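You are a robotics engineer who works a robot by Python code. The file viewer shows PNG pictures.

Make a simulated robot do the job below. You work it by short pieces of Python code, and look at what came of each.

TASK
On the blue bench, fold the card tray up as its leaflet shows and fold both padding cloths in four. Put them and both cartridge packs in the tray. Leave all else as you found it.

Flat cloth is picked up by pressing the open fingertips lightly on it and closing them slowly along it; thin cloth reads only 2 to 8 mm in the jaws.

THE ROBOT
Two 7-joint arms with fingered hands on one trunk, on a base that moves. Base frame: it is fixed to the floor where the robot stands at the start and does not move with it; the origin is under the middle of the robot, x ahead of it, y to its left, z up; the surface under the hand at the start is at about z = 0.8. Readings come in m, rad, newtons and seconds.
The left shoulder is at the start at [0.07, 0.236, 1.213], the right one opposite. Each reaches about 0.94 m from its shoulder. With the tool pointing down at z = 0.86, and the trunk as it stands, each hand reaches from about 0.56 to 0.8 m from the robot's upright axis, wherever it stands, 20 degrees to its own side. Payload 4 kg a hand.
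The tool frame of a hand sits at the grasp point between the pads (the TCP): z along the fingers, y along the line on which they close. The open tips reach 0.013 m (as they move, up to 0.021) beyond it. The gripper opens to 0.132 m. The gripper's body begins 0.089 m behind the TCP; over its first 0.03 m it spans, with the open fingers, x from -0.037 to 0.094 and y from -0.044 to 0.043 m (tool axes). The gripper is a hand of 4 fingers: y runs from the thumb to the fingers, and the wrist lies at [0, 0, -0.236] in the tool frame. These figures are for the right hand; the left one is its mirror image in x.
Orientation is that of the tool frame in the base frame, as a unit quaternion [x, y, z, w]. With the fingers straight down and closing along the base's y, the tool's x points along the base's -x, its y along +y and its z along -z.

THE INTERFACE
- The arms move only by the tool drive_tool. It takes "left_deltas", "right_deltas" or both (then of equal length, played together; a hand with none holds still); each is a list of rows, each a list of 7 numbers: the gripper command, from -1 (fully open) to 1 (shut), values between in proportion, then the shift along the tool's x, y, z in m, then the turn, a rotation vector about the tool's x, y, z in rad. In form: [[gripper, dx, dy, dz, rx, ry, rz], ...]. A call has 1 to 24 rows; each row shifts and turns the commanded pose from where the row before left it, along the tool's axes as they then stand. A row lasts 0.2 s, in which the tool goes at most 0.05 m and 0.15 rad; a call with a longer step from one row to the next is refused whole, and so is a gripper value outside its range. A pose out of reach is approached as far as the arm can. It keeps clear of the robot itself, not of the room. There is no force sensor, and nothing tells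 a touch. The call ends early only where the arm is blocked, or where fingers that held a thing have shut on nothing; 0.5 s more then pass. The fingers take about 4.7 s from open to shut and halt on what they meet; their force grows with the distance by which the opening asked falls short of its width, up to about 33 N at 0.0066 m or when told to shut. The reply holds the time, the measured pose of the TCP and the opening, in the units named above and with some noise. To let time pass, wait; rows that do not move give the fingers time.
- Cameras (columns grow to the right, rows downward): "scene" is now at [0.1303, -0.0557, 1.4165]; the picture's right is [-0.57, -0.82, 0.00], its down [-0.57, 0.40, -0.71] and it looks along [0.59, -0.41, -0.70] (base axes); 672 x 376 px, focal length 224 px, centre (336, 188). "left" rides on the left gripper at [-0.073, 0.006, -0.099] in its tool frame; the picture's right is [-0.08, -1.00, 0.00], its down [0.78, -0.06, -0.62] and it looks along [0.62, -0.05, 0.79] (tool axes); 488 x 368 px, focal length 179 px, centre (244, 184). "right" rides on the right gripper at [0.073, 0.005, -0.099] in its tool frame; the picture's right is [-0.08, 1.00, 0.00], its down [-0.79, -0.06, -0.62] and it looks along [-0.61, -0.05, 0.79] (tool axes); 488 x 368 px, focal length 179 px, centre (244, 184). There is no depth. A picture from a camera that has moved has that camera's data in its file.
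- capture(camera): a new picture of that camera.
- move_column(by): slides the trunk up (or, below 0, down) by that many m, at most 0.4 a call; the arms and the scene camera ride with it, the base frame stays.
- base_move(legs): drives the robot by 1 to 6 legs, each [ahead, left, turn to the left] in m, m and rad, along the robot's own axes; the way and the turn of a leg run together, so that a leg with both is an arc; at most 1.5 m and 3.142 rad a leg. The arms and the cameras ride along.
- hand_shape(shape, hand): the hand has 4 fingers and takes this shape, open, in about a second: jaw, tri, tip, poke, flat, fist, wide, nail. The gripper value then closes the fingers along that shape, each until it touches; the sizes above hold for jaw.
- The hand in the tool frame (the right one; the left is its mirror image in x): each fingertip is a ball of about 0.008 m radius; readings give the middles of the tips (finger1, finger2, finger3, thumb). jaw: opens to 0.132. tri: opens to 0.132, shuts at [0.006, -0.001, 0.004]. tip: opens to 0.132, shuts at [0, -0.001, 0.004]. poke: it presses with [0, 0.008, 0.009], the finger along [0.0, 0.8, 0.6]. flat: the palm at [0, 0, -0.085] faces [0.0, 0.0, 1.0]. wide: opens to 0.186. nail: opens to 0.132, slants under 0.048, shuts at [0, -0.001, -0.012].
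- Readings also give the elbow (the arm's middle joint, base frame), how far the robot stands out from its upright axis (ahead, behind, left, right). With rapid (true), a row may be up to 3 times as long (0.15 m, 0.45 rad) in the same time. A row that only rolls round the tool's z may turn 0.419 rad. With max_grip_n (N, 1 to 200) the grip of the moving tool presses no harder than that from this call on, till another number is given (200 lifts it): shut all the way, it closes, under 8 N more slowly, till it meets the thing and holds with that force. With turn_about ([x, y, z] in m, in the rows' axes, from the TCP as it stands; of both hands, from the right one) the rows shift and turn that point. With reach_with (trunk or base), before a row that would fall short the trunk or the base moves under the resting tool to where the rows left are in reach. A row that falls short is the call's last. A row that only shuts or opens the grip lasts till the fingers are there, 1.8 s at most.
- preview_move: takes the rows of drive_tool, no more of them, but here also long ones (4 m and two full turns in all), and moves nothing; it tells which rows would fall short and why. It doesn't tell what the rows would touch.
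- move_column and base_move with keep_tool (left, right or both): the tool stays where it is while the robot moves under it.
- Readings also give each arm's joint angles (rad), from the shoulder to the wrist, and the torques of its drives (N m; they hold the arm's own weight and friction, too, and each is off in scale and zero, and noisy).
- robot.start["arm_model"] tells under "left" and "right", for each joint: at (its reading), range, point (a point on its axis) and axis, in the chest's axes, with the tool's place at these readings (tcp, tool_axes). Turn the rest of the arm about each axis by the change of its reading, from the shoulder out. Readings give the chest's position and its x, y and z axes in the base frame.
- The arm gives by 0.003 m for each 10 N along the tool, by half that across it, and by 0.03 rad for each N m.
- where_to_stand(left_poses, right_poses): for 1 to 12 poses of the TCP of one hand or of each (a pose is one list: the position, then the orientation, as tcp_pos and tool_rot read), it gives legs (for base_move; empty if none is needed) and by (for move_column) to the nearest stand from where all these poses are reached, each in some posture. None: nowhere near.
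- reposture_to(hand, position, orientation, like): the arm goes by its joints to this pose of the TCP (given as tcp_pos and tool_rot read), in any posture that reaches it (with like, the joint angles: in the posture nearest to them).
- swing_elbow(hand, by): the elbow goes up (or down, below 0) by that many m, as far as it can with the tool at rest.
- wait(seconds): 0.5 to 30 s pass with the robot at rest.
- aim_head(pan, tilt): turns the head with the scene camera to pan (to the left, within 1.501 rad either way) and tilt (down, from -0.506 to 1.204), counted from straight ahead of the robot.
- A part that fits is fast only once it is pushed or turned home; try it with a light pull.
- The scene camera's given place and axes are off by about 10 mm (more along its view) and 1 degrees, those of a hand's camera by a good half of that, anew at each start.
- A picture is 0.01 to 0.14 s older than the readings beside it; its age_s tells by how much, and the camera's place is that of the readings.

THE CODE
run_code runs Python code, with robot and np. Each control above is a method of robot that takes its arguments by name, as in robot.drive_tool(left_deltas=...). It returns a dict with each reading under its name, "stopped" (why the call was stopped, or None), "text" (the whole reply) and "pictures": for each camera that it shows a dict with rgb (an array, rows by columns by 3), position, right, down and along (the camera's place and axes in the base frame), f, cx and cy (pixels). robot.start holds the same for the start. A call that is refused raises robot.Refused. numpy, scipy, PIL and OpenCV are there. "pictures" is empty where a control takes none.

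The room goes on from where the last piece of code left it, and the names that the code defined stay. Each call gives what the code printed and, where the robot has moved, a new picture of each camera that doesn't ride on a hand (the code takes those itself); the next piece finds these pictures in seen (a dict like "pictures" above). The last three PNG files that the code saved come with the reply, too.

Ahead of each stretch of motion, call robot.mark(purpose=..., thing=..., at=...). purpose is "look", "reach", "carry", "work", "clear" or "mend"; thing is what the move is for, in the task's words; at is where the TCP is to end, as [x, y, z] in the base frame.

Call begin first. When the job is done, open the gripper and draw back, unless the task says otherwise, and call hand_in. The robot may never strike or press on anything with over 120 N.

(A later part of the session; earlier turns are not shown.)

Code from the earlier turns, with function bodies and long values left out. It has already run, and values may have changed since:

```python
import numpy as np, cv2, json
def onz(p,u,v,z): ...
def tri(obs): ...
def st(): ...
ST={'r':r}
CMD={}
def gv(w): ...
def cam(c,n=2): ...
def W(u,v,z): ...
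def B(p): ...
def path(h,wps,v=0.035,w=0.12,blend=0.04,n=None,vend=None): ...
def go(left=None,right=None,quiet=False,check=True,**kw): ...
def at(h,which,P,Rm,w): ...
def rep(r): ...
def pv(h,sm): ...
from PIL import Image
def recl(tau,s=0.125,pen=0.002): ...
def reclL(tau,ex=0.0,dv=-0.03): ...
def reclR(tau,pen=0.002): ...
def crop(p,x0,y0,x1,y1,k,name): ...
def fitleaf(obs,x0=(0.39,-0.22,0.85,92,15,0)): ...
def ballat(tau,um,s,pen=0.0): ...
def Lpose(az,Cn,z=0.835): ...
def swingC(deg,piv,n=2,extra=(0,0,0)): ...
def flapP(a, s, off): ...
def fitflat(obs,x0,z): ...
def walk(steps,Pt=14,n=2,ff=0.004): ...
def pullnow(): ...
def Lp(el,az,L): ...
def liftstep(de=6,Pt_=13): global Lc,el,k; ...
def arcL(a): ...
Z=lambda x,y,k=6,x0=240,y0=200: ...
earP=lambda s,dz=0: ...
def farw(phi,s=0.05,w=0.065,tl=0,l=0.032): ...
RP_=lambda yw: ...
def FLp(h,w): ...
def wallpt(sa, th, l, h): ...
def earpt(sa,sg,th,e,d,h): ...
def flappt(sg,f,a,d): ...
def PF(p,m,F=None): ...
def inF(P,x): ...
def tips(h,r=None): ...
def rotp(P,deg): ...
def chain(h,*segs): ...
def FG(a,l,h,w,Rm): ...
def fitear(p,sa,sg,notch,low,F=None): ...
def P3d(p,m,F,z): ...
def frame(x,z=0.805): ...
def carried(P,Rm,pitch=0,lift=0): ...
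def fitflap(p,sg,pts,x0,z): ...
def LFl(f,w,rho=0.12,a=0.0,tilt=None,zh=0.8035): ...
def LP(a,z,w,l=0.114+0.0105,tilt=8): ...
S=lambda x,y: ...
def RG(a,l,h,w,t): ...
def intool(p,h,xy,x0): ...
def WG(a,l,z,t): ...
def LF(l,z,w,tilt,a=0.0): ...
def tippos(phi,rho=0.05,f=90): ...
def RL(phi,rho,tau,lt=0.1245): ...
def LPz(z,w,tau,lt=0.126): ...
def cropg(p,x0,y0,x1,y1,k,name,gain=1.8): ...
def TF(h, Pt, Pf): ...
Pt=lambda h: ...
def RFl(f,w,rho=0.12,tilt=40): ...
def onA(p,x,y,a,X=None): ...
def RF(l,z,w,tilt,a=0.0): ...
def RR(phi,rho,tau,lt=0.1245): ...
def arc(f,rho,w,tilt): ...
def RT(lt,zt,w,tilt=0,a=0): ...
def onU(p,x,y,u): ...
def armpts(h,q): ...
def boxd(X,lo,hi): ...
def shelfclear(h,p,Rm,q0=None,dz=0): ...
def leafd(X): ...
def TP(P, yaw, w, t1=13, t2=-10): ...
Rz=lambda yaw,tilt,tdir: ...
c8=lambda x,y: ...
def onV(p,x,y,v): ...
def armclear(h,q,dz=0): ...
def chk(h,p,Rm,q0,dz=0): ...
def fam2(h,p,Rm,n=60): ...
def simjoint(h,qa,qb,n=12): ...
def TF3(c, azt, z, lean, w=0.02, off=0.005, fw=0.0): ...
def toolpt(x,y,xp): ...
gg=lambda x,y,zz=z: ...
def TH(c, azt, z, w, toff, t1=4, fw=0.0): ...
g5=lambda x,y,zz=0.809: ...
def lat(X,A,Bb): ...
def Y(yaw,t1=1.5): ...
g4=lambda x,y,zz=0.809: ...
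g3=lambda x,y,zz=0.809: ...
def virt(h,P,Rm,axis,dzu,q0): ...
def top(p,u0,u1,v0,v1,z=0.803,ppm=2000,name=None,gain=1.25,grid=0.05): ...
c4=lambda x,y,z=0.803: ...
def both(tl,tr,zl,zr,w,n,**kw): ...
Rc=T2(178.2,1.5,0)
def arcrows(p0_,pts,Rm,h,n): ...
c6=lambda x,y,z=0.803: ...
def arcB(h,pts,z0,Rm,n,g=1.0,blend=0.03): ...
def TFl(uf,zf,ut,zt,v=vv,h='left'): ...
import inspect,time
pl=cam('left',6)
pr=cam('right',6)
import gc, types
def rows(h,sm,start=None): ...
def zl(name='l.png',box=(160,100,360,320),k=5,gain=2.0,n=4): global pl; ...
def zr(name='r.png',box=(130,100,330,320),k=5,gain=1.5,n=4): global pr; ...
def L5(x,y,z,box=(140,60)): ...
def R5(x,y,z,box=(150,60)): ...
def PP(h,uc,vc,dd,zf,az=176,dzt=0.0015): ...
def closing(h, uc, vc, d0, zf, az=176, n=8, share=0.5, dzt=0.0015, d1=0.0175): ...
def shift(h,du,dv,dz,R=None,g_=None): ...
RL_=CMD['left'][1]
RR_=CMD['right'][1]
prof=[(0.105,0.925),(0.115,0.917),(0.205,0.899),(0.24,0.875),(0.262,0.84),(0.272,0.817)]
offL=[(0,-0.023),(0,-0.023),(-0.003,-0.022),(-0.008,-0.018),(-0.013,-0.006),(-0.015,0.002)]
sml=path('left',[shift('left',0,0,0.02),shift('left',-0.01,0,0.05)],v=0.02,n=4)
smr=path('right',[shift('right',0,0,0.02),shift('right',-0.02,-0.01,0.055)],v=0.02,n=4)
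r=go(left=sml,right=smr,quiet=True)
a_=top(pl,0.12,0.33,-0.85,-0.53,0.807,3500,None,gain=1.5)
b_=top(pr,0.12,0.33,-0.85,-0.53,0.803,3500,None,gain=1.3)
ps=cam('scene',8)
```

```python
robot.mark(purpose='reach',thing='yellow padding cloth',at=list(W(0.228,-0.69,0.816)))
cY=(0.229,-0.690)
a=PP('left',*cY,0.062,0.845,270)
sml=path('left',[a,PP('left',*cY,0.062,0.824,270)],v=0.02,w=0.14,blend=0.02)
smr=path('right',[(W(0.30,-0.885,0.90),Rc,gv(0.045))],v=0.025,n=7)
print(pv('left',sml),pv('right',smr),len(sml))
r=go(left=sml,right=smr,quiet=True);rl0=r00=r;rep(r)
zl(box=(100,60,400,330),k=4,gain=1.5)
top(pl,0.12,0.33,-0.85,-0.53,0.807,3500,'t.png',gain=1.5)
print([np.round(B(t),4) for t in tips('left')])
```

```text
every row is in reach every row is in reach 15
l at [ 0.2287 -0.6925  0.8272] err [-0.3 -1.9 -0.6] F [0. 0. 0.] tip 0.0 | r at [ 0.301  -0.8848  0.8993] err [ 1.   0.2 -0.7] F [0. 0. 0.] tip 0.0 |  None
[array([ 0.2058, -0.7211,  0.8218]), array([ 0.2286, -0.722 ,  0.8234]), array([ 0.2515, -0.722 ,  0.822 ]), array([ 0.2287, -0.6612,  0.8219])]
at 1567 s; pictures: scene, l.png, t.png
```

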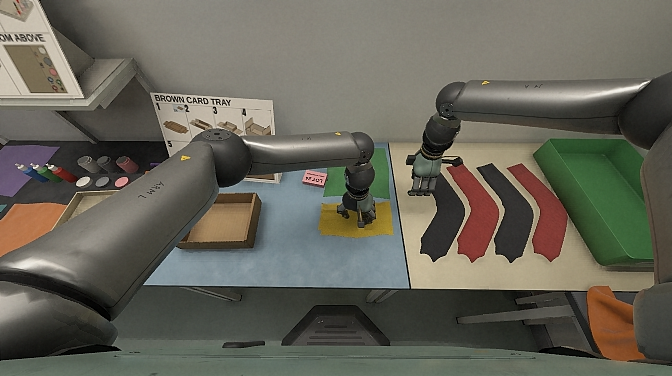

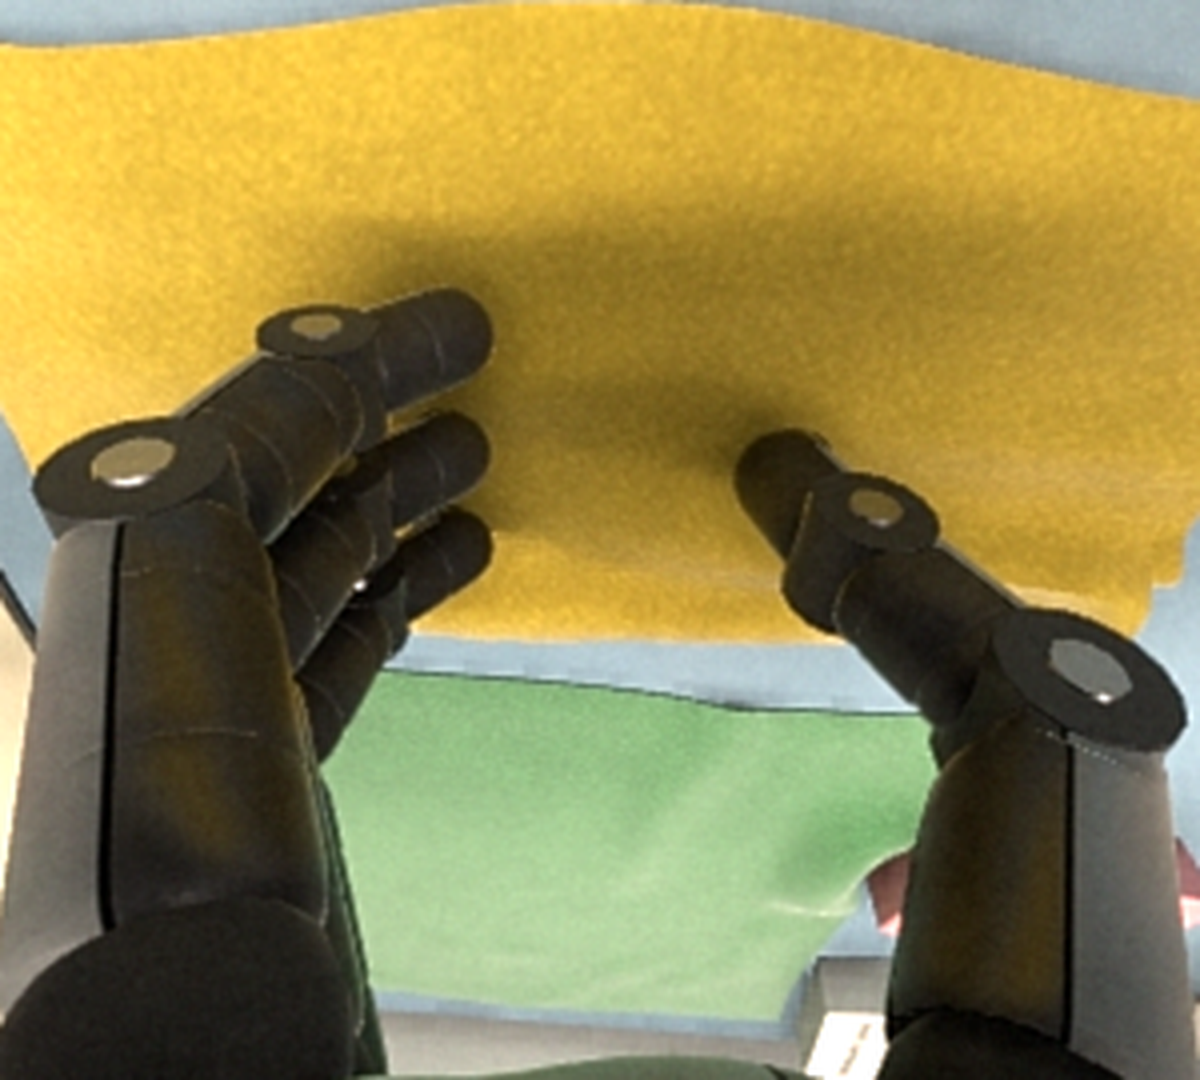

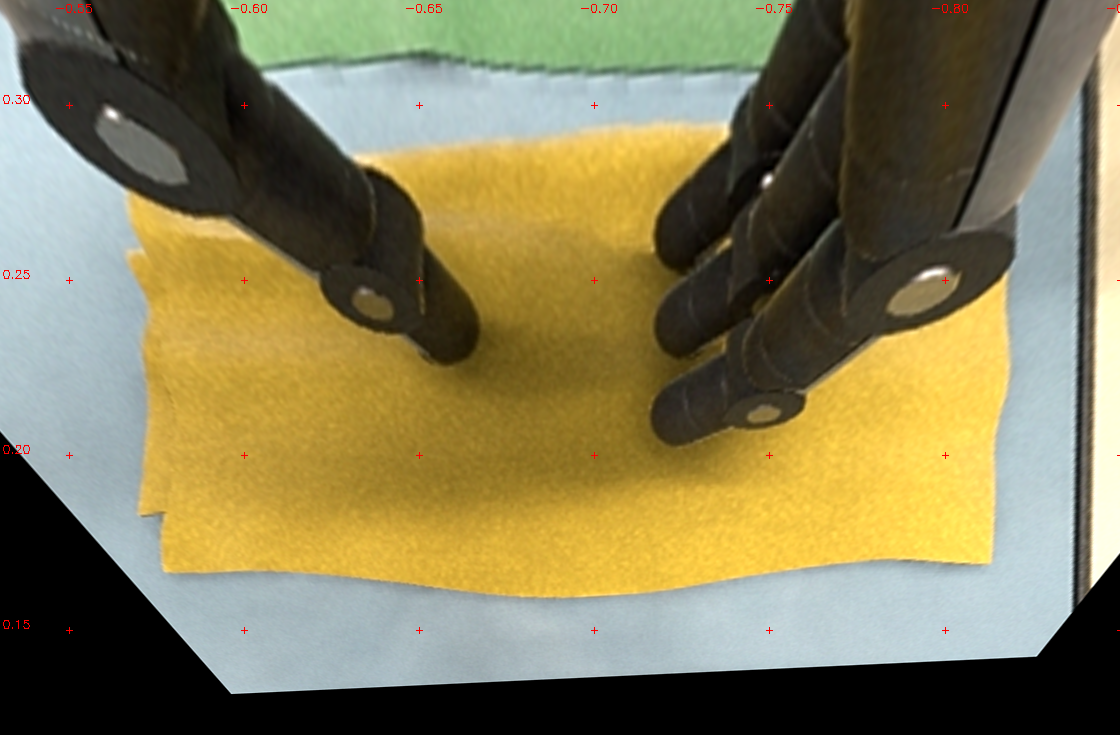

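```python
cY=(0.229,-0.692)
r=go(left=[PP('left',*cY,0.062,z,270) for z in (0.818,0.814,0.812,0.812)],quiet=True);F=rep(r)
print(np.round((np.array(r['left_fingertips'])-np.array(rl0['left_fingertips']))*1000,1),[np.round(B(t),4) for t in tips('left')])
```

```text
l at [ 0.229  -0.6938  0.8177] err [ 0.  -1.3  1.9] F [0.2 1.4 6.4] tip 0.9 | r at [ 0.3007 -0.8848  0.9005] err [0.7 0.2 0.5] F [-0.1  0.1 -0.2] tip 0.0 |  None
[[ 0.   0.   0. ]
 [ 0.   0.   0. ]
 [ 0.   0.   0. ]
 [ 0.4  0.5 -0.9]] [array([ 0.2061, -0.7225,  0.8121]), array([ 0.2289, -0.7234,  0.8138]), array([ 0.2518, -0.7233,  0.8124]), array([ 0.2294, -0.663 ,  0.8135])]
at 1568 s; pictures: scene
```

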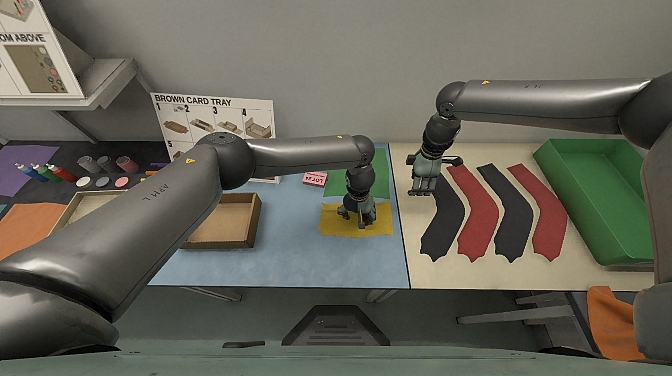

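```python
robot.mark(purpose='work',thing='yellow padding cloth',at=list(W(0.229,-0.692,0.816)))
sml=closing('left',*cY,0.062,0.8118,az=270,n=11)
r=go(left=sml+sml[-1:],quiet=True,max_grip_n=12);rep(r)
time.sleep(0.7);print(r['left_gripper_width'],np.round(r['left_fingertips'],4))
zl(box=(100,20,400,290),k=4,gain=1.5);zr(box=(150,150,330,330),k=6,gain=1.3)
```

```text
l at [ 0.2289 -0.6949  0.8168] err [-0.1 -2.3  1.2] F [-0.  -0.6  3.1] tip 24.2 | r at [ 0.301  -0.885   0.9003] err [1.  0.  0.3] F [-0.1  0.2  0.1] tip 0.0 |  None
0.0096 [[-0.0228  0.0104  0.0026]
 [-0.0005  0.0135  0.005 ]
 [ 0.0225  0.0094  0.0048]
 [ 0.0005 -0.0073  0.    ]]
at 1572 s; pictures: scene, l.png, r.png
```

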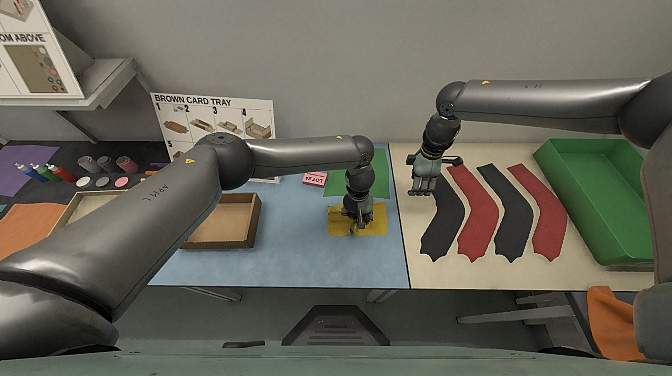

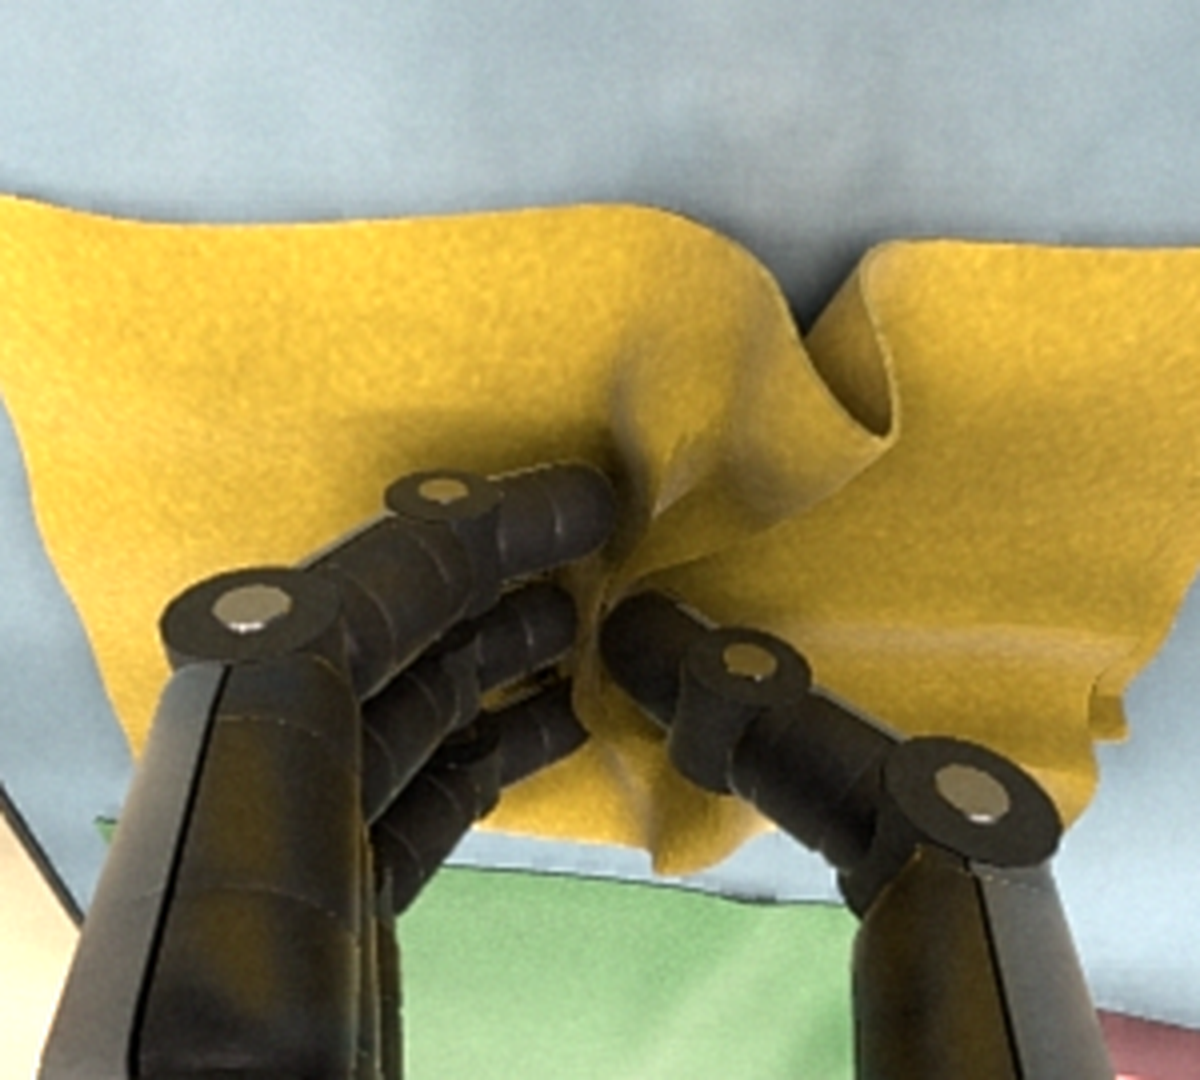

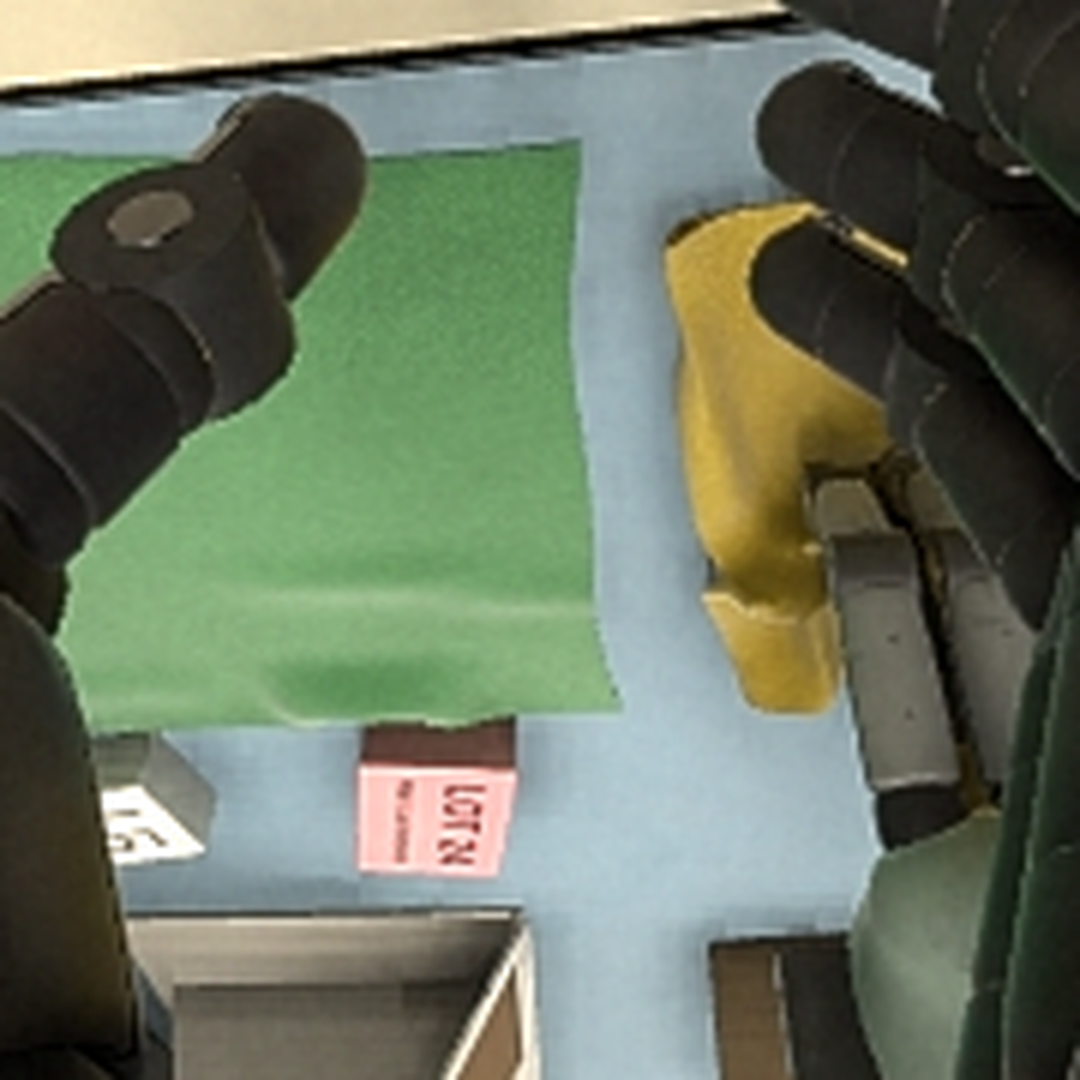

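```python
RL_=CMD['left'][1]
robot.mark(purpose='work',thing='yellow padding cloth',at=list(W(0.13,-0.70,0.94)))
sml=path('left',[(W(0.229,-0.692,0.87),RL_,1),(W(0.21,-0.692,0.93),RL_,1),(W(0.13,-0.70,0.94),RL_,1)],v=0.016,blend=0.03)
r=go(left=sml,quiet=True);rep(r);print(r['left_gripper_width'])
time.sleep(1.5)
zl(box=(150,20,370,260),k=4,gain=1.5);zr(box=(280,130,488,330),k=5,gain=1.3)
ps=cam('scene',6);crop(ps,300,180,430,290,8,'s.png')
```

```text
l at [ 0.1297 -0.7009  0.9394] err [-0.3 -0.9 -0.6] F [-0.9 -0.2  1.4] tip 27.3 | r at [ 0.301  -0.8852  0.9   ] err [ 1.  -0.2  0. ] F [-0.1  0.3  0.7] tip 0.0 |  None
0.0042
at 1576 s; pictures: scene, l.png, r.png, s.png
```

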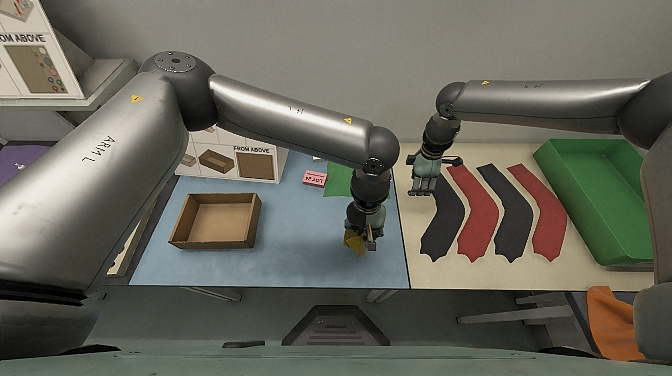

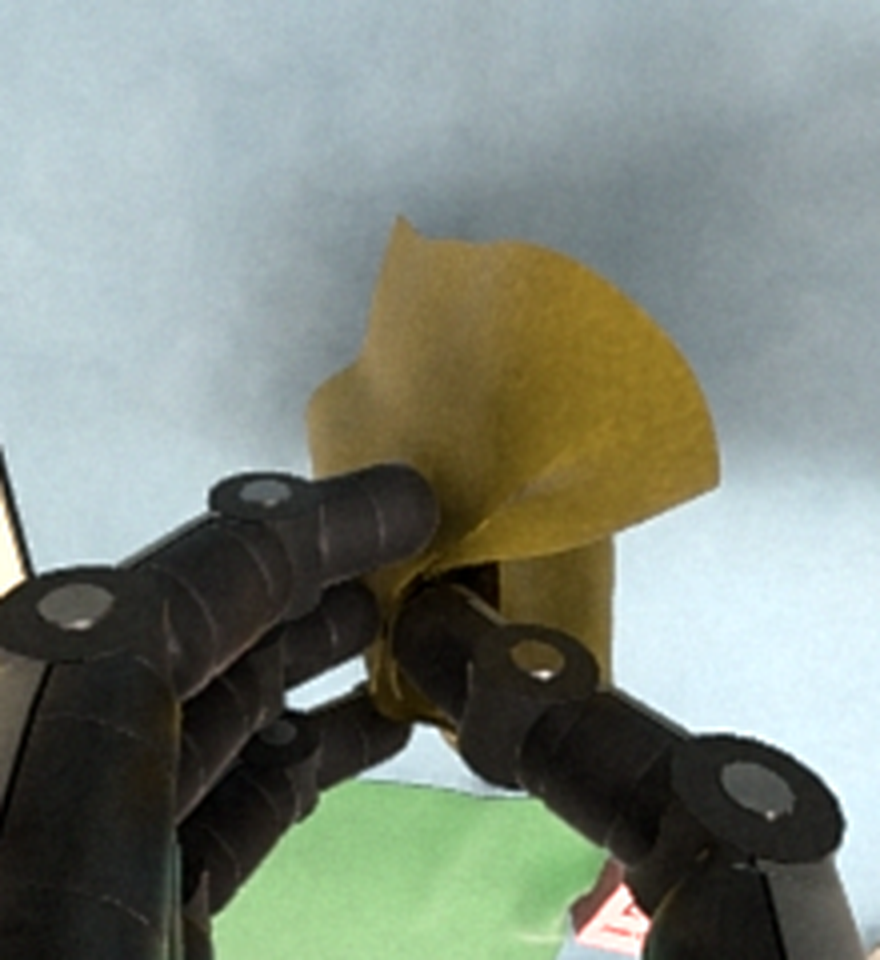

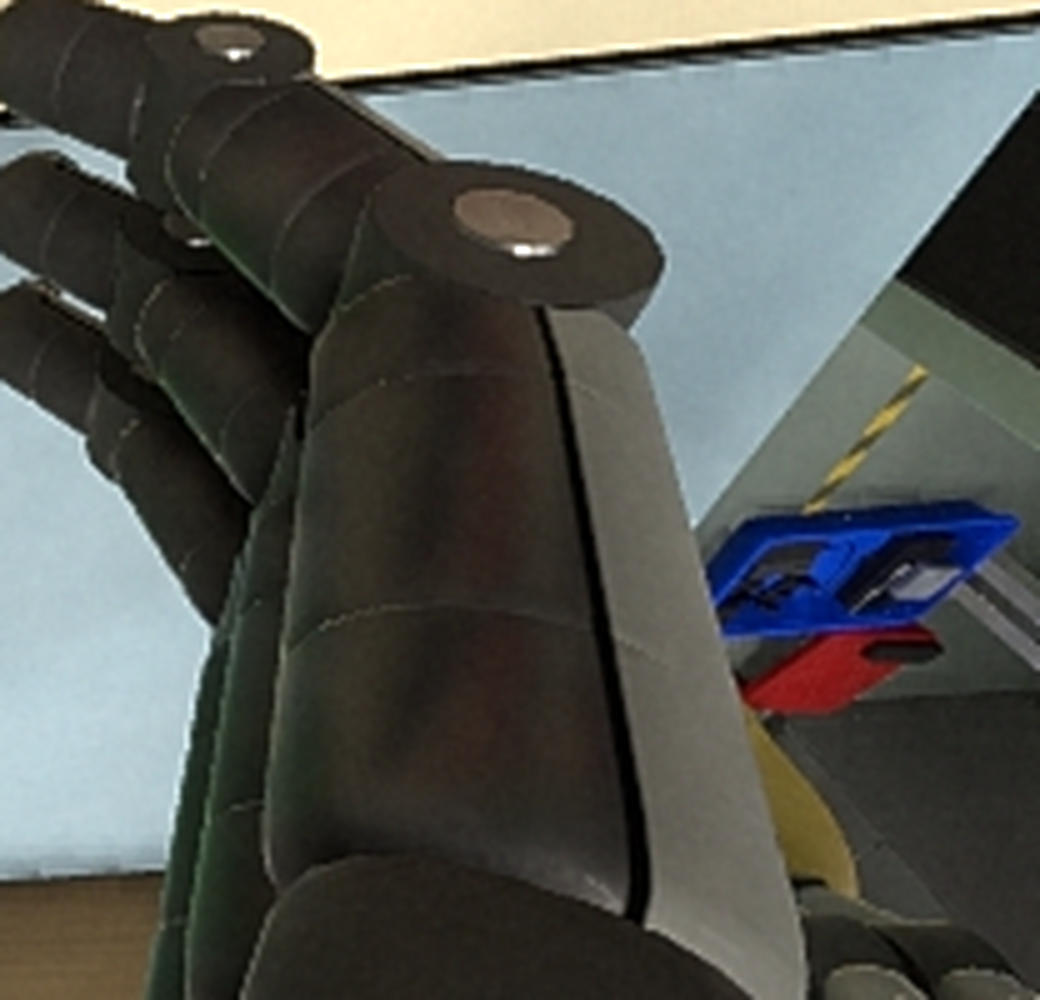

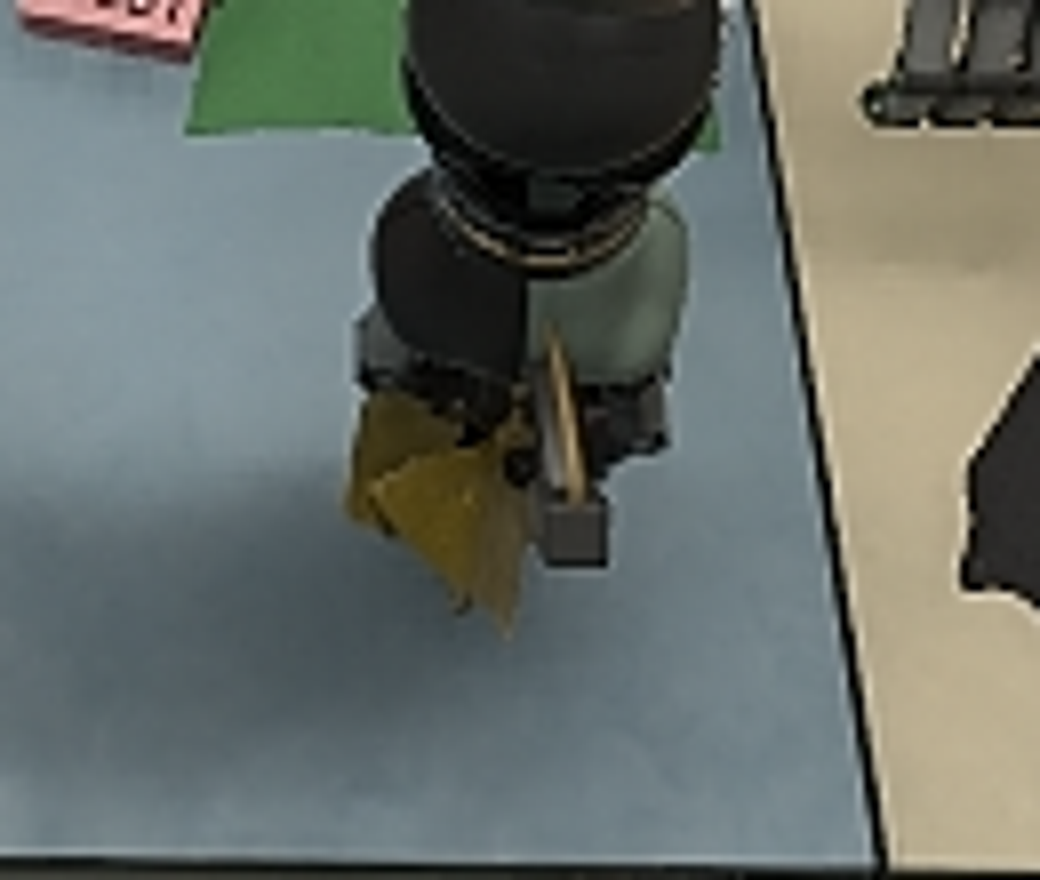

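```python
X,e=tri([(pl,150+400/4,20+215/4),(ps,300+510/8,180+640/8)]);print('near corner',B(X),e)
X,e=tri([(pl,150+718/4,20+487/4),(ps,300+372/8,180+488/8)]);print('wing tip',B(X),e)
X,e=tri([(pl,150+612/4,20+540/4),(ps,300+347/8,180+512/8)]);print('lead',B(X),e)
for z in (0.82,0.85,0.88): print(z,np.round(B(onz(pl,150+400/4,20+215/4,z)),3),np.round(B(onz(pl,150+718/4,20+487/4,z)),3),np.round(B(onz(pl,150+612/4,20+540/4,z)),3),np.round(B(onz(pl,150+308/4,20+410/4,z)),3))
```

```text
near corner [ 0.0798 -0.7101  0.8132] [array([0.5, 0.4]), array([0.2, 0.1])]
wing tip [ 0.1017 -0.6523  0.9248] [array([ 0.3, -0.9]), array([ 0. , -0.2])]
lead [ 0.1181 -0.6506  0.8889] [array([  9.4, -13.9]), array([ 2.1, -4.4])]
0.82 [ 0.079 -0.711  0.82 ] [ 0.146 -0.604  0.82 ] [ 0.168 -0.632  0.82 ] [ 0.132 -0.735  0.82 ]
0.85 [ 0.075 -0.71   0.85 ] [ 0.134 -0.618  0.85 ] [ 0.152 -0.642  0.85 ] [ 0.121 -0.731  0.85 ]
0.88 [ 0.072 -0.709  0.88 ] [ 0.121 -0.632  0.88 ] [ 0.137 -0.652  0.88 ] [ 0.11  -0.727  0.88 ]
at 1576 s; pictures: none, as the robot has not moved
```

```python
robot.mark(purpose='work',thing='yellow padding cloth',at=list(W(0.115,-0.455,0.822)))
sml=path('left',[(W(0.125,-0.69,0.932),RL_,1),(W(0.115,-0.56,0.907),RL_,1),(W(0.115,-0.515,0.892),RL_,1)],v=0.014,blend=0.02)
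r=go(left=sml,quiet=True);rep(r);print(r['left_gripper_width'])
time.sleep(0.7)
zl(box=(110,20,370,260),k=4,gain=1.5);zr(box=(280,130,488,330),k=5,gain=1.3)
ps=cam('scene',6);crop(ps,250,180,380,290,8,'s.png')
```

```text
l at [ 0.115  -0.5161  0.8914] err [-0.  -1.1 -0.6] F [ 0.1 -0.5  4.9] tip 27.3 | r at [ 0.301  -0.8845  0.9002] err [1.  0.5 0.2] F [-0.5  0.5  1.5] tip 0.0 |  None
0.0042
at 1580 s; pictures: scene, l.png, r.png, s.png
```

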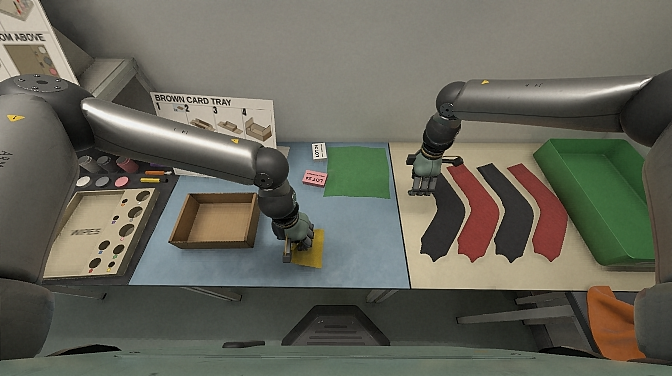

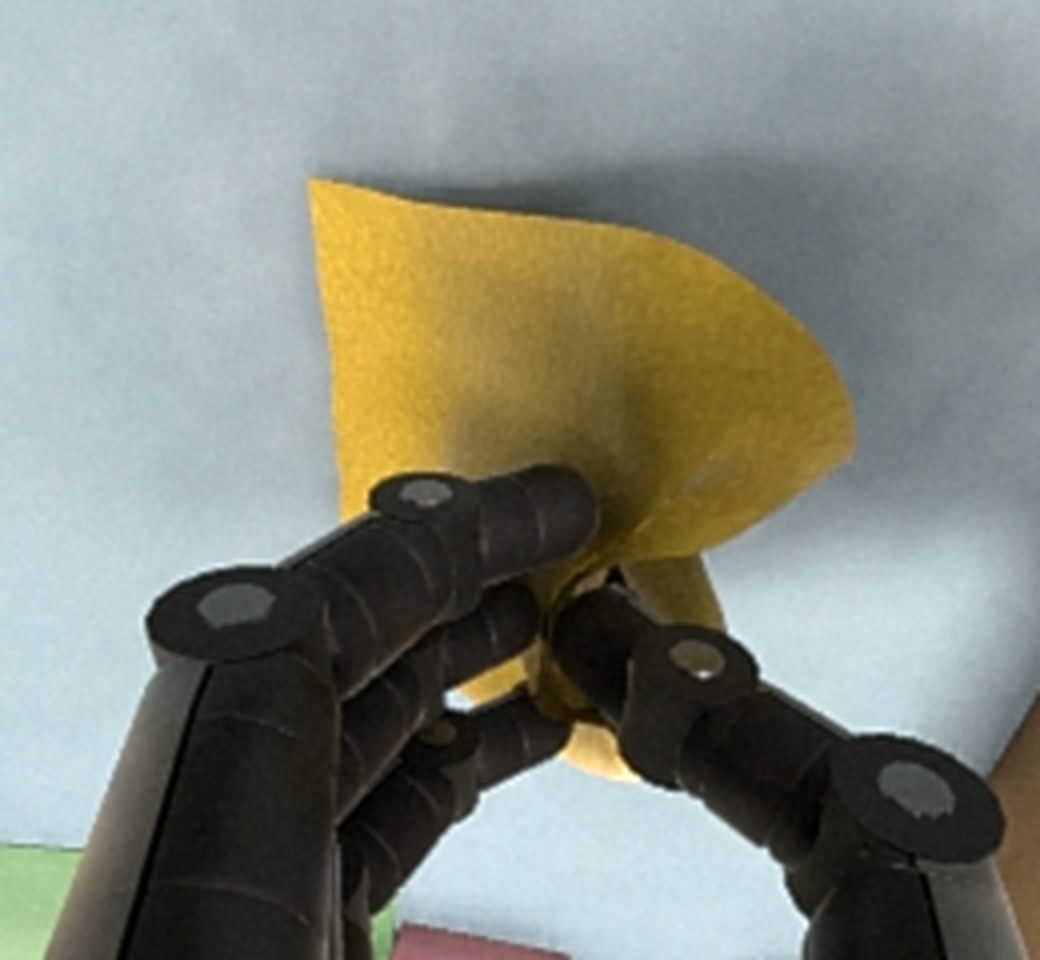

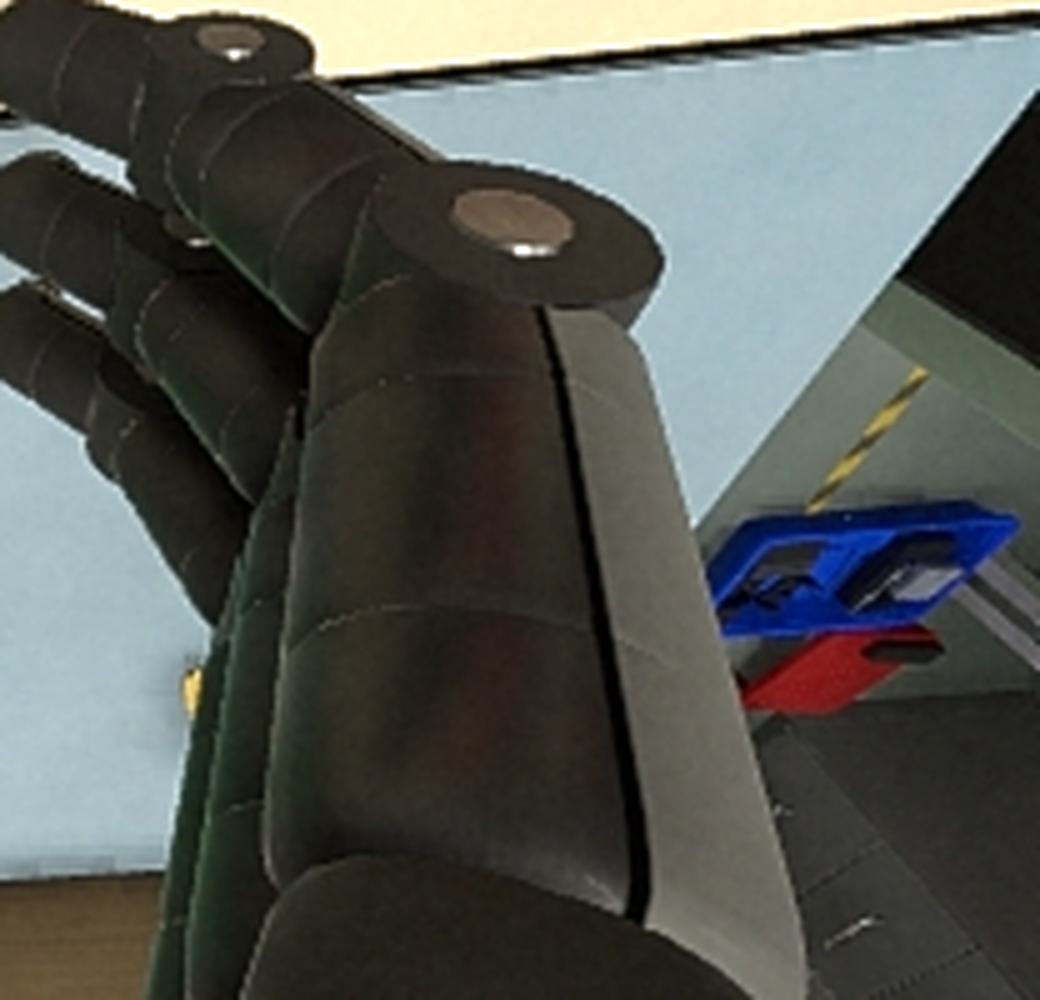

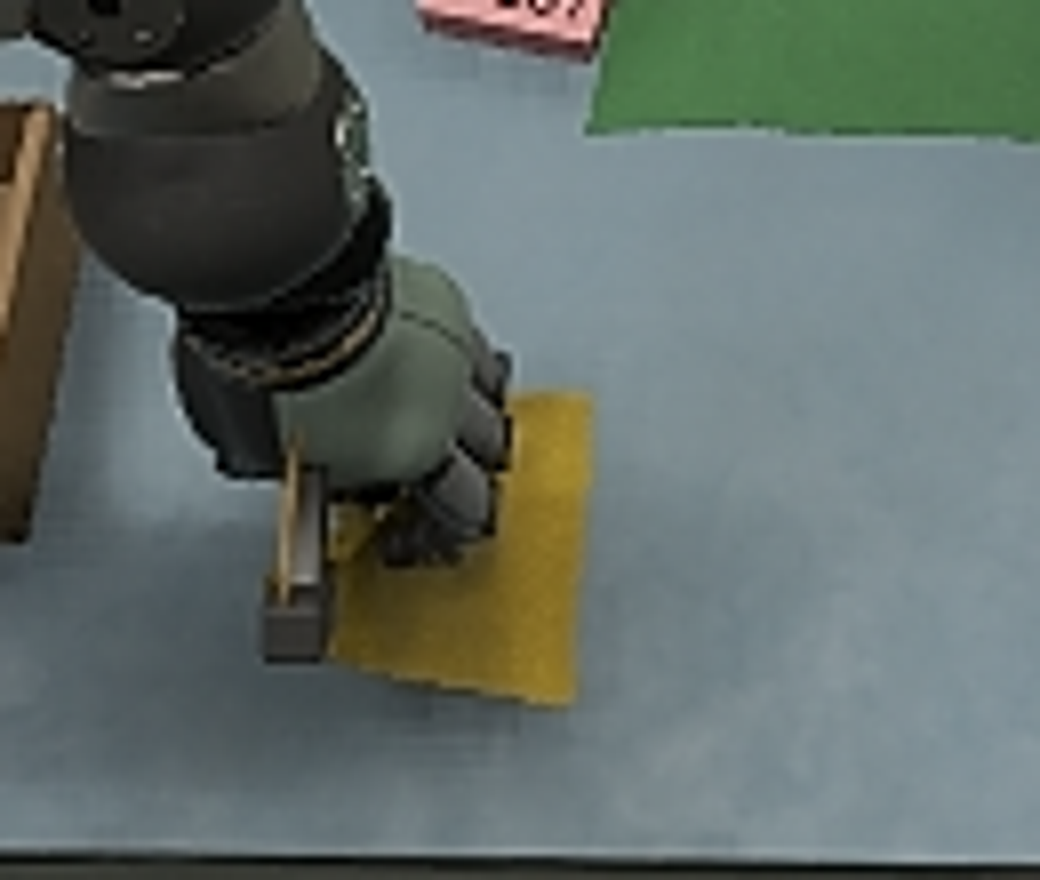

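```python
zl(box=(215,130,325,230),k=10,gain=2.2,n=12)
for nm,(x,y) in dict(a=(700,555),b=(725,620),c=(630,778),d=(445,695),e=(310,180),f=(855,450)).items():
    print(nm,[np.round(B(onz(pl,110+x/4,20+y/4,z)),3) for z in (0.806,0.83,0.86)])
```

```text
a [array([ 0.142, -0.478,  0.806]), array([ 0.129, -0.483,  0.83 ]), array([ 0.112, -0.49 ,  0.86 ])]
b [array([ 0.164, -0.466,  0.806]), array([ 0.148, -0.473,  0.83 ]), array([ 0.128, -0.482,  0.86 ])]
c [array([ 0.238, -0.485,  0.806]), array([ 0.212, -0.49 ,  0.83 ]), array([ 0.18 , -0.495,  0.86 ])]
d [array([ 0.204, -0.554,  0.806]), array([ 0.183, -0.549,  0.83 ]), array([ 0.156, -0.544,  0.86 ])]
e [array([ 0.057, -0.58 ,  0.806]), array([ 0.055, -0.572,  0.83 ]), array([ 0.052, -0.562,  0.86 ])]
f [array([ 0.108, -0.444,  0.806]), array([ 0.099, -0.454,  0.83 ]), array([ 0.088, -0.466,  0.86 ])]
at 1580 s; pictures: l.png
```

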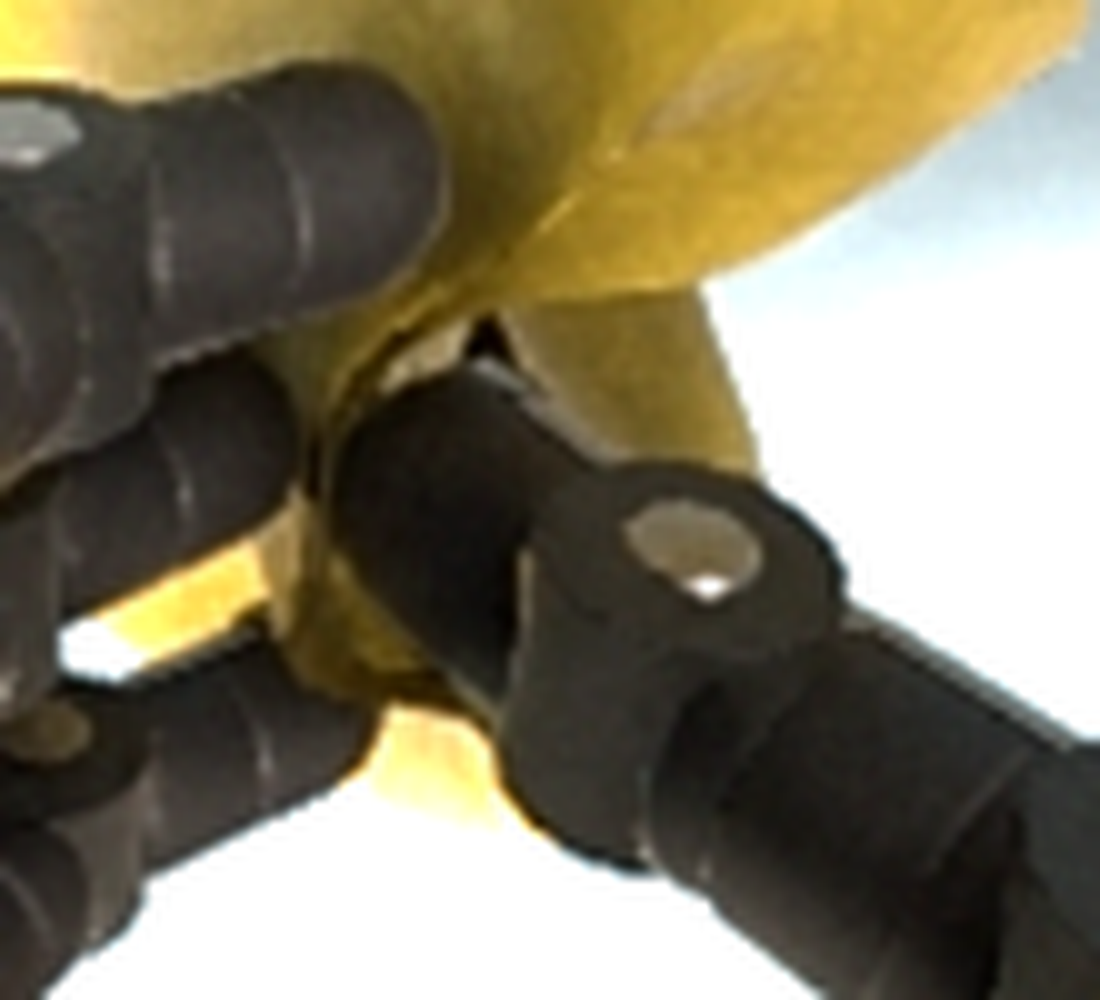

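```python
sml=path('left',[(W(0.115,-0.475,0.875),RL_,1),(W(0.115,-0.448,0.845),RL_,1),(W(0.115,-0.437,0.826),RL_,1)],v=0.013,blend=0.02)
r=go(left=sml,quiet=True);rep(r);print(r['left_gripper_width'])
time.sleep(0.7)
zl(box=(60,20,370,260),k=4,gain=1.5)
ps=cam('scene',6);crop(ps,240,180,370,290,8,'s.png')
```

```text
l at [ 0.1154 -0.4385  0.8256] err [ 0.4 -1.5 -0.4] F [ 1.  -0.6  5.9] tip 27.3 | r at [ 0.3012 -0.884   0.9002] err [1.2 1.  0.2] F [-0.5  0.3  0. ] tip 0.0 |  None
0.0039
at 1583 s; pictures: scene, l.png, s.png
```

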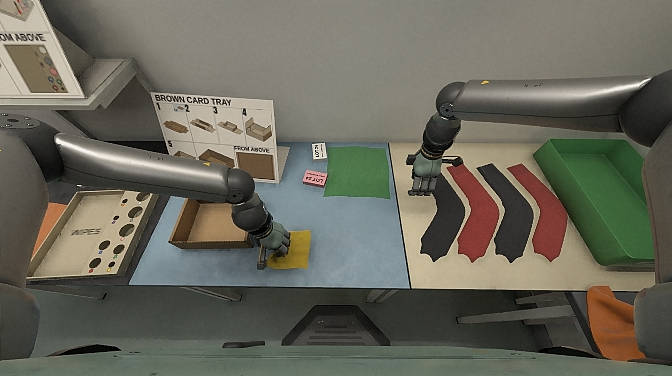

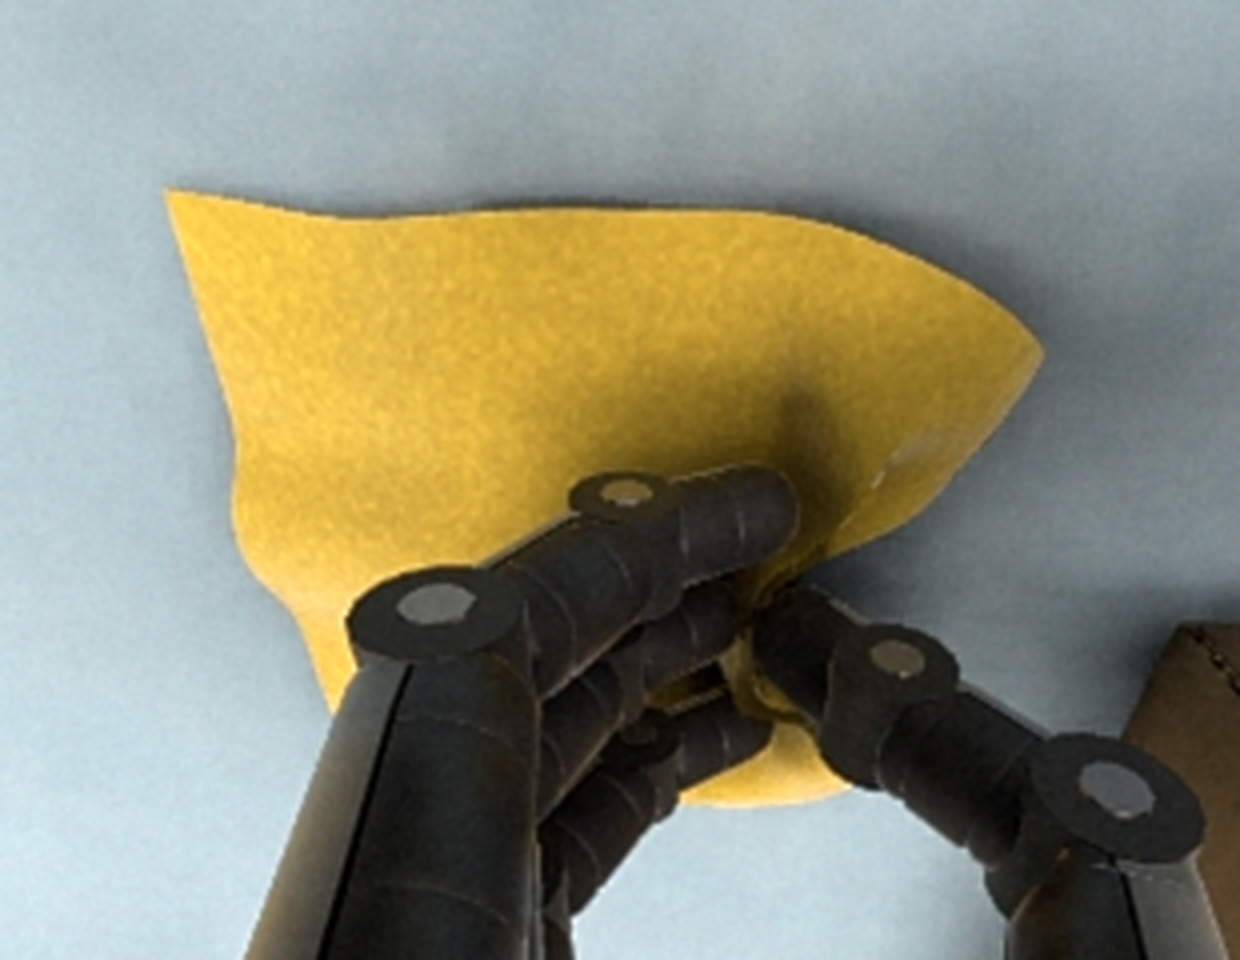

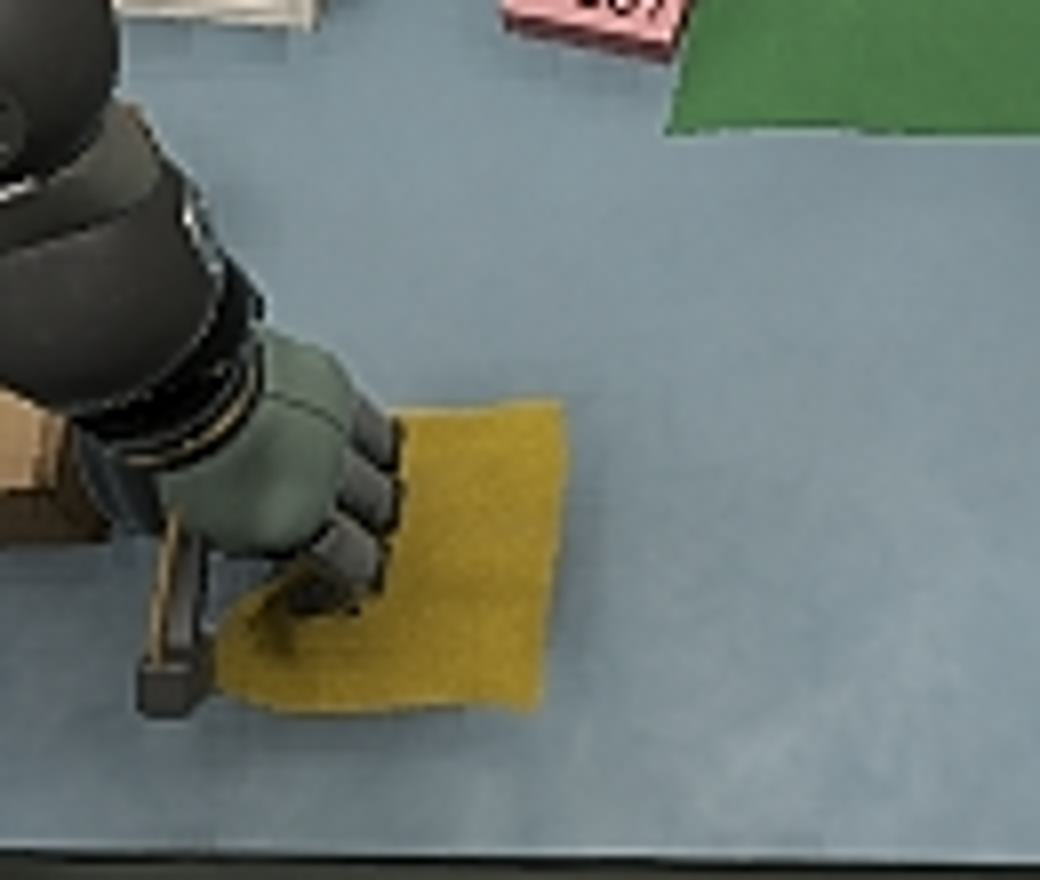

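```python
robot.mark(purpose='clear',thing='yellow padding cloth',at=list(W(0.09,-0.45,0.89)))
sml=path('left',[shift('left',0,0.006,0.0,g_=gv(0.024)),shift('left',0,0.011,0.012,g_=gv(0.028)),shift('left',-0.025,-0.01,0.065,g_=gv(0.04))],v=0.015,blend=0.01)
r=go(left=sml,quiet=True);rep(r)
time.sleep(1.0)
zl(box=(90,60,390,300),k=4,gain=1.5)
ps=cam('scene',6);crop(ps,240,180,370,290,8,'s.png')
```

```text
l at [ 0.0901 -0.448   0.8903] err [ 0.1 -1.  -0.7] F [ 1.  -0.1  6.7] tip 2.1 | r at [ 0.3012 -0.884   0.9002] err [1.2 1.  0.2] F [-0.4  0.7 -0.1] tip 0.0 |  None
at 1586 s; pictures: scene, l.png, s.png
```

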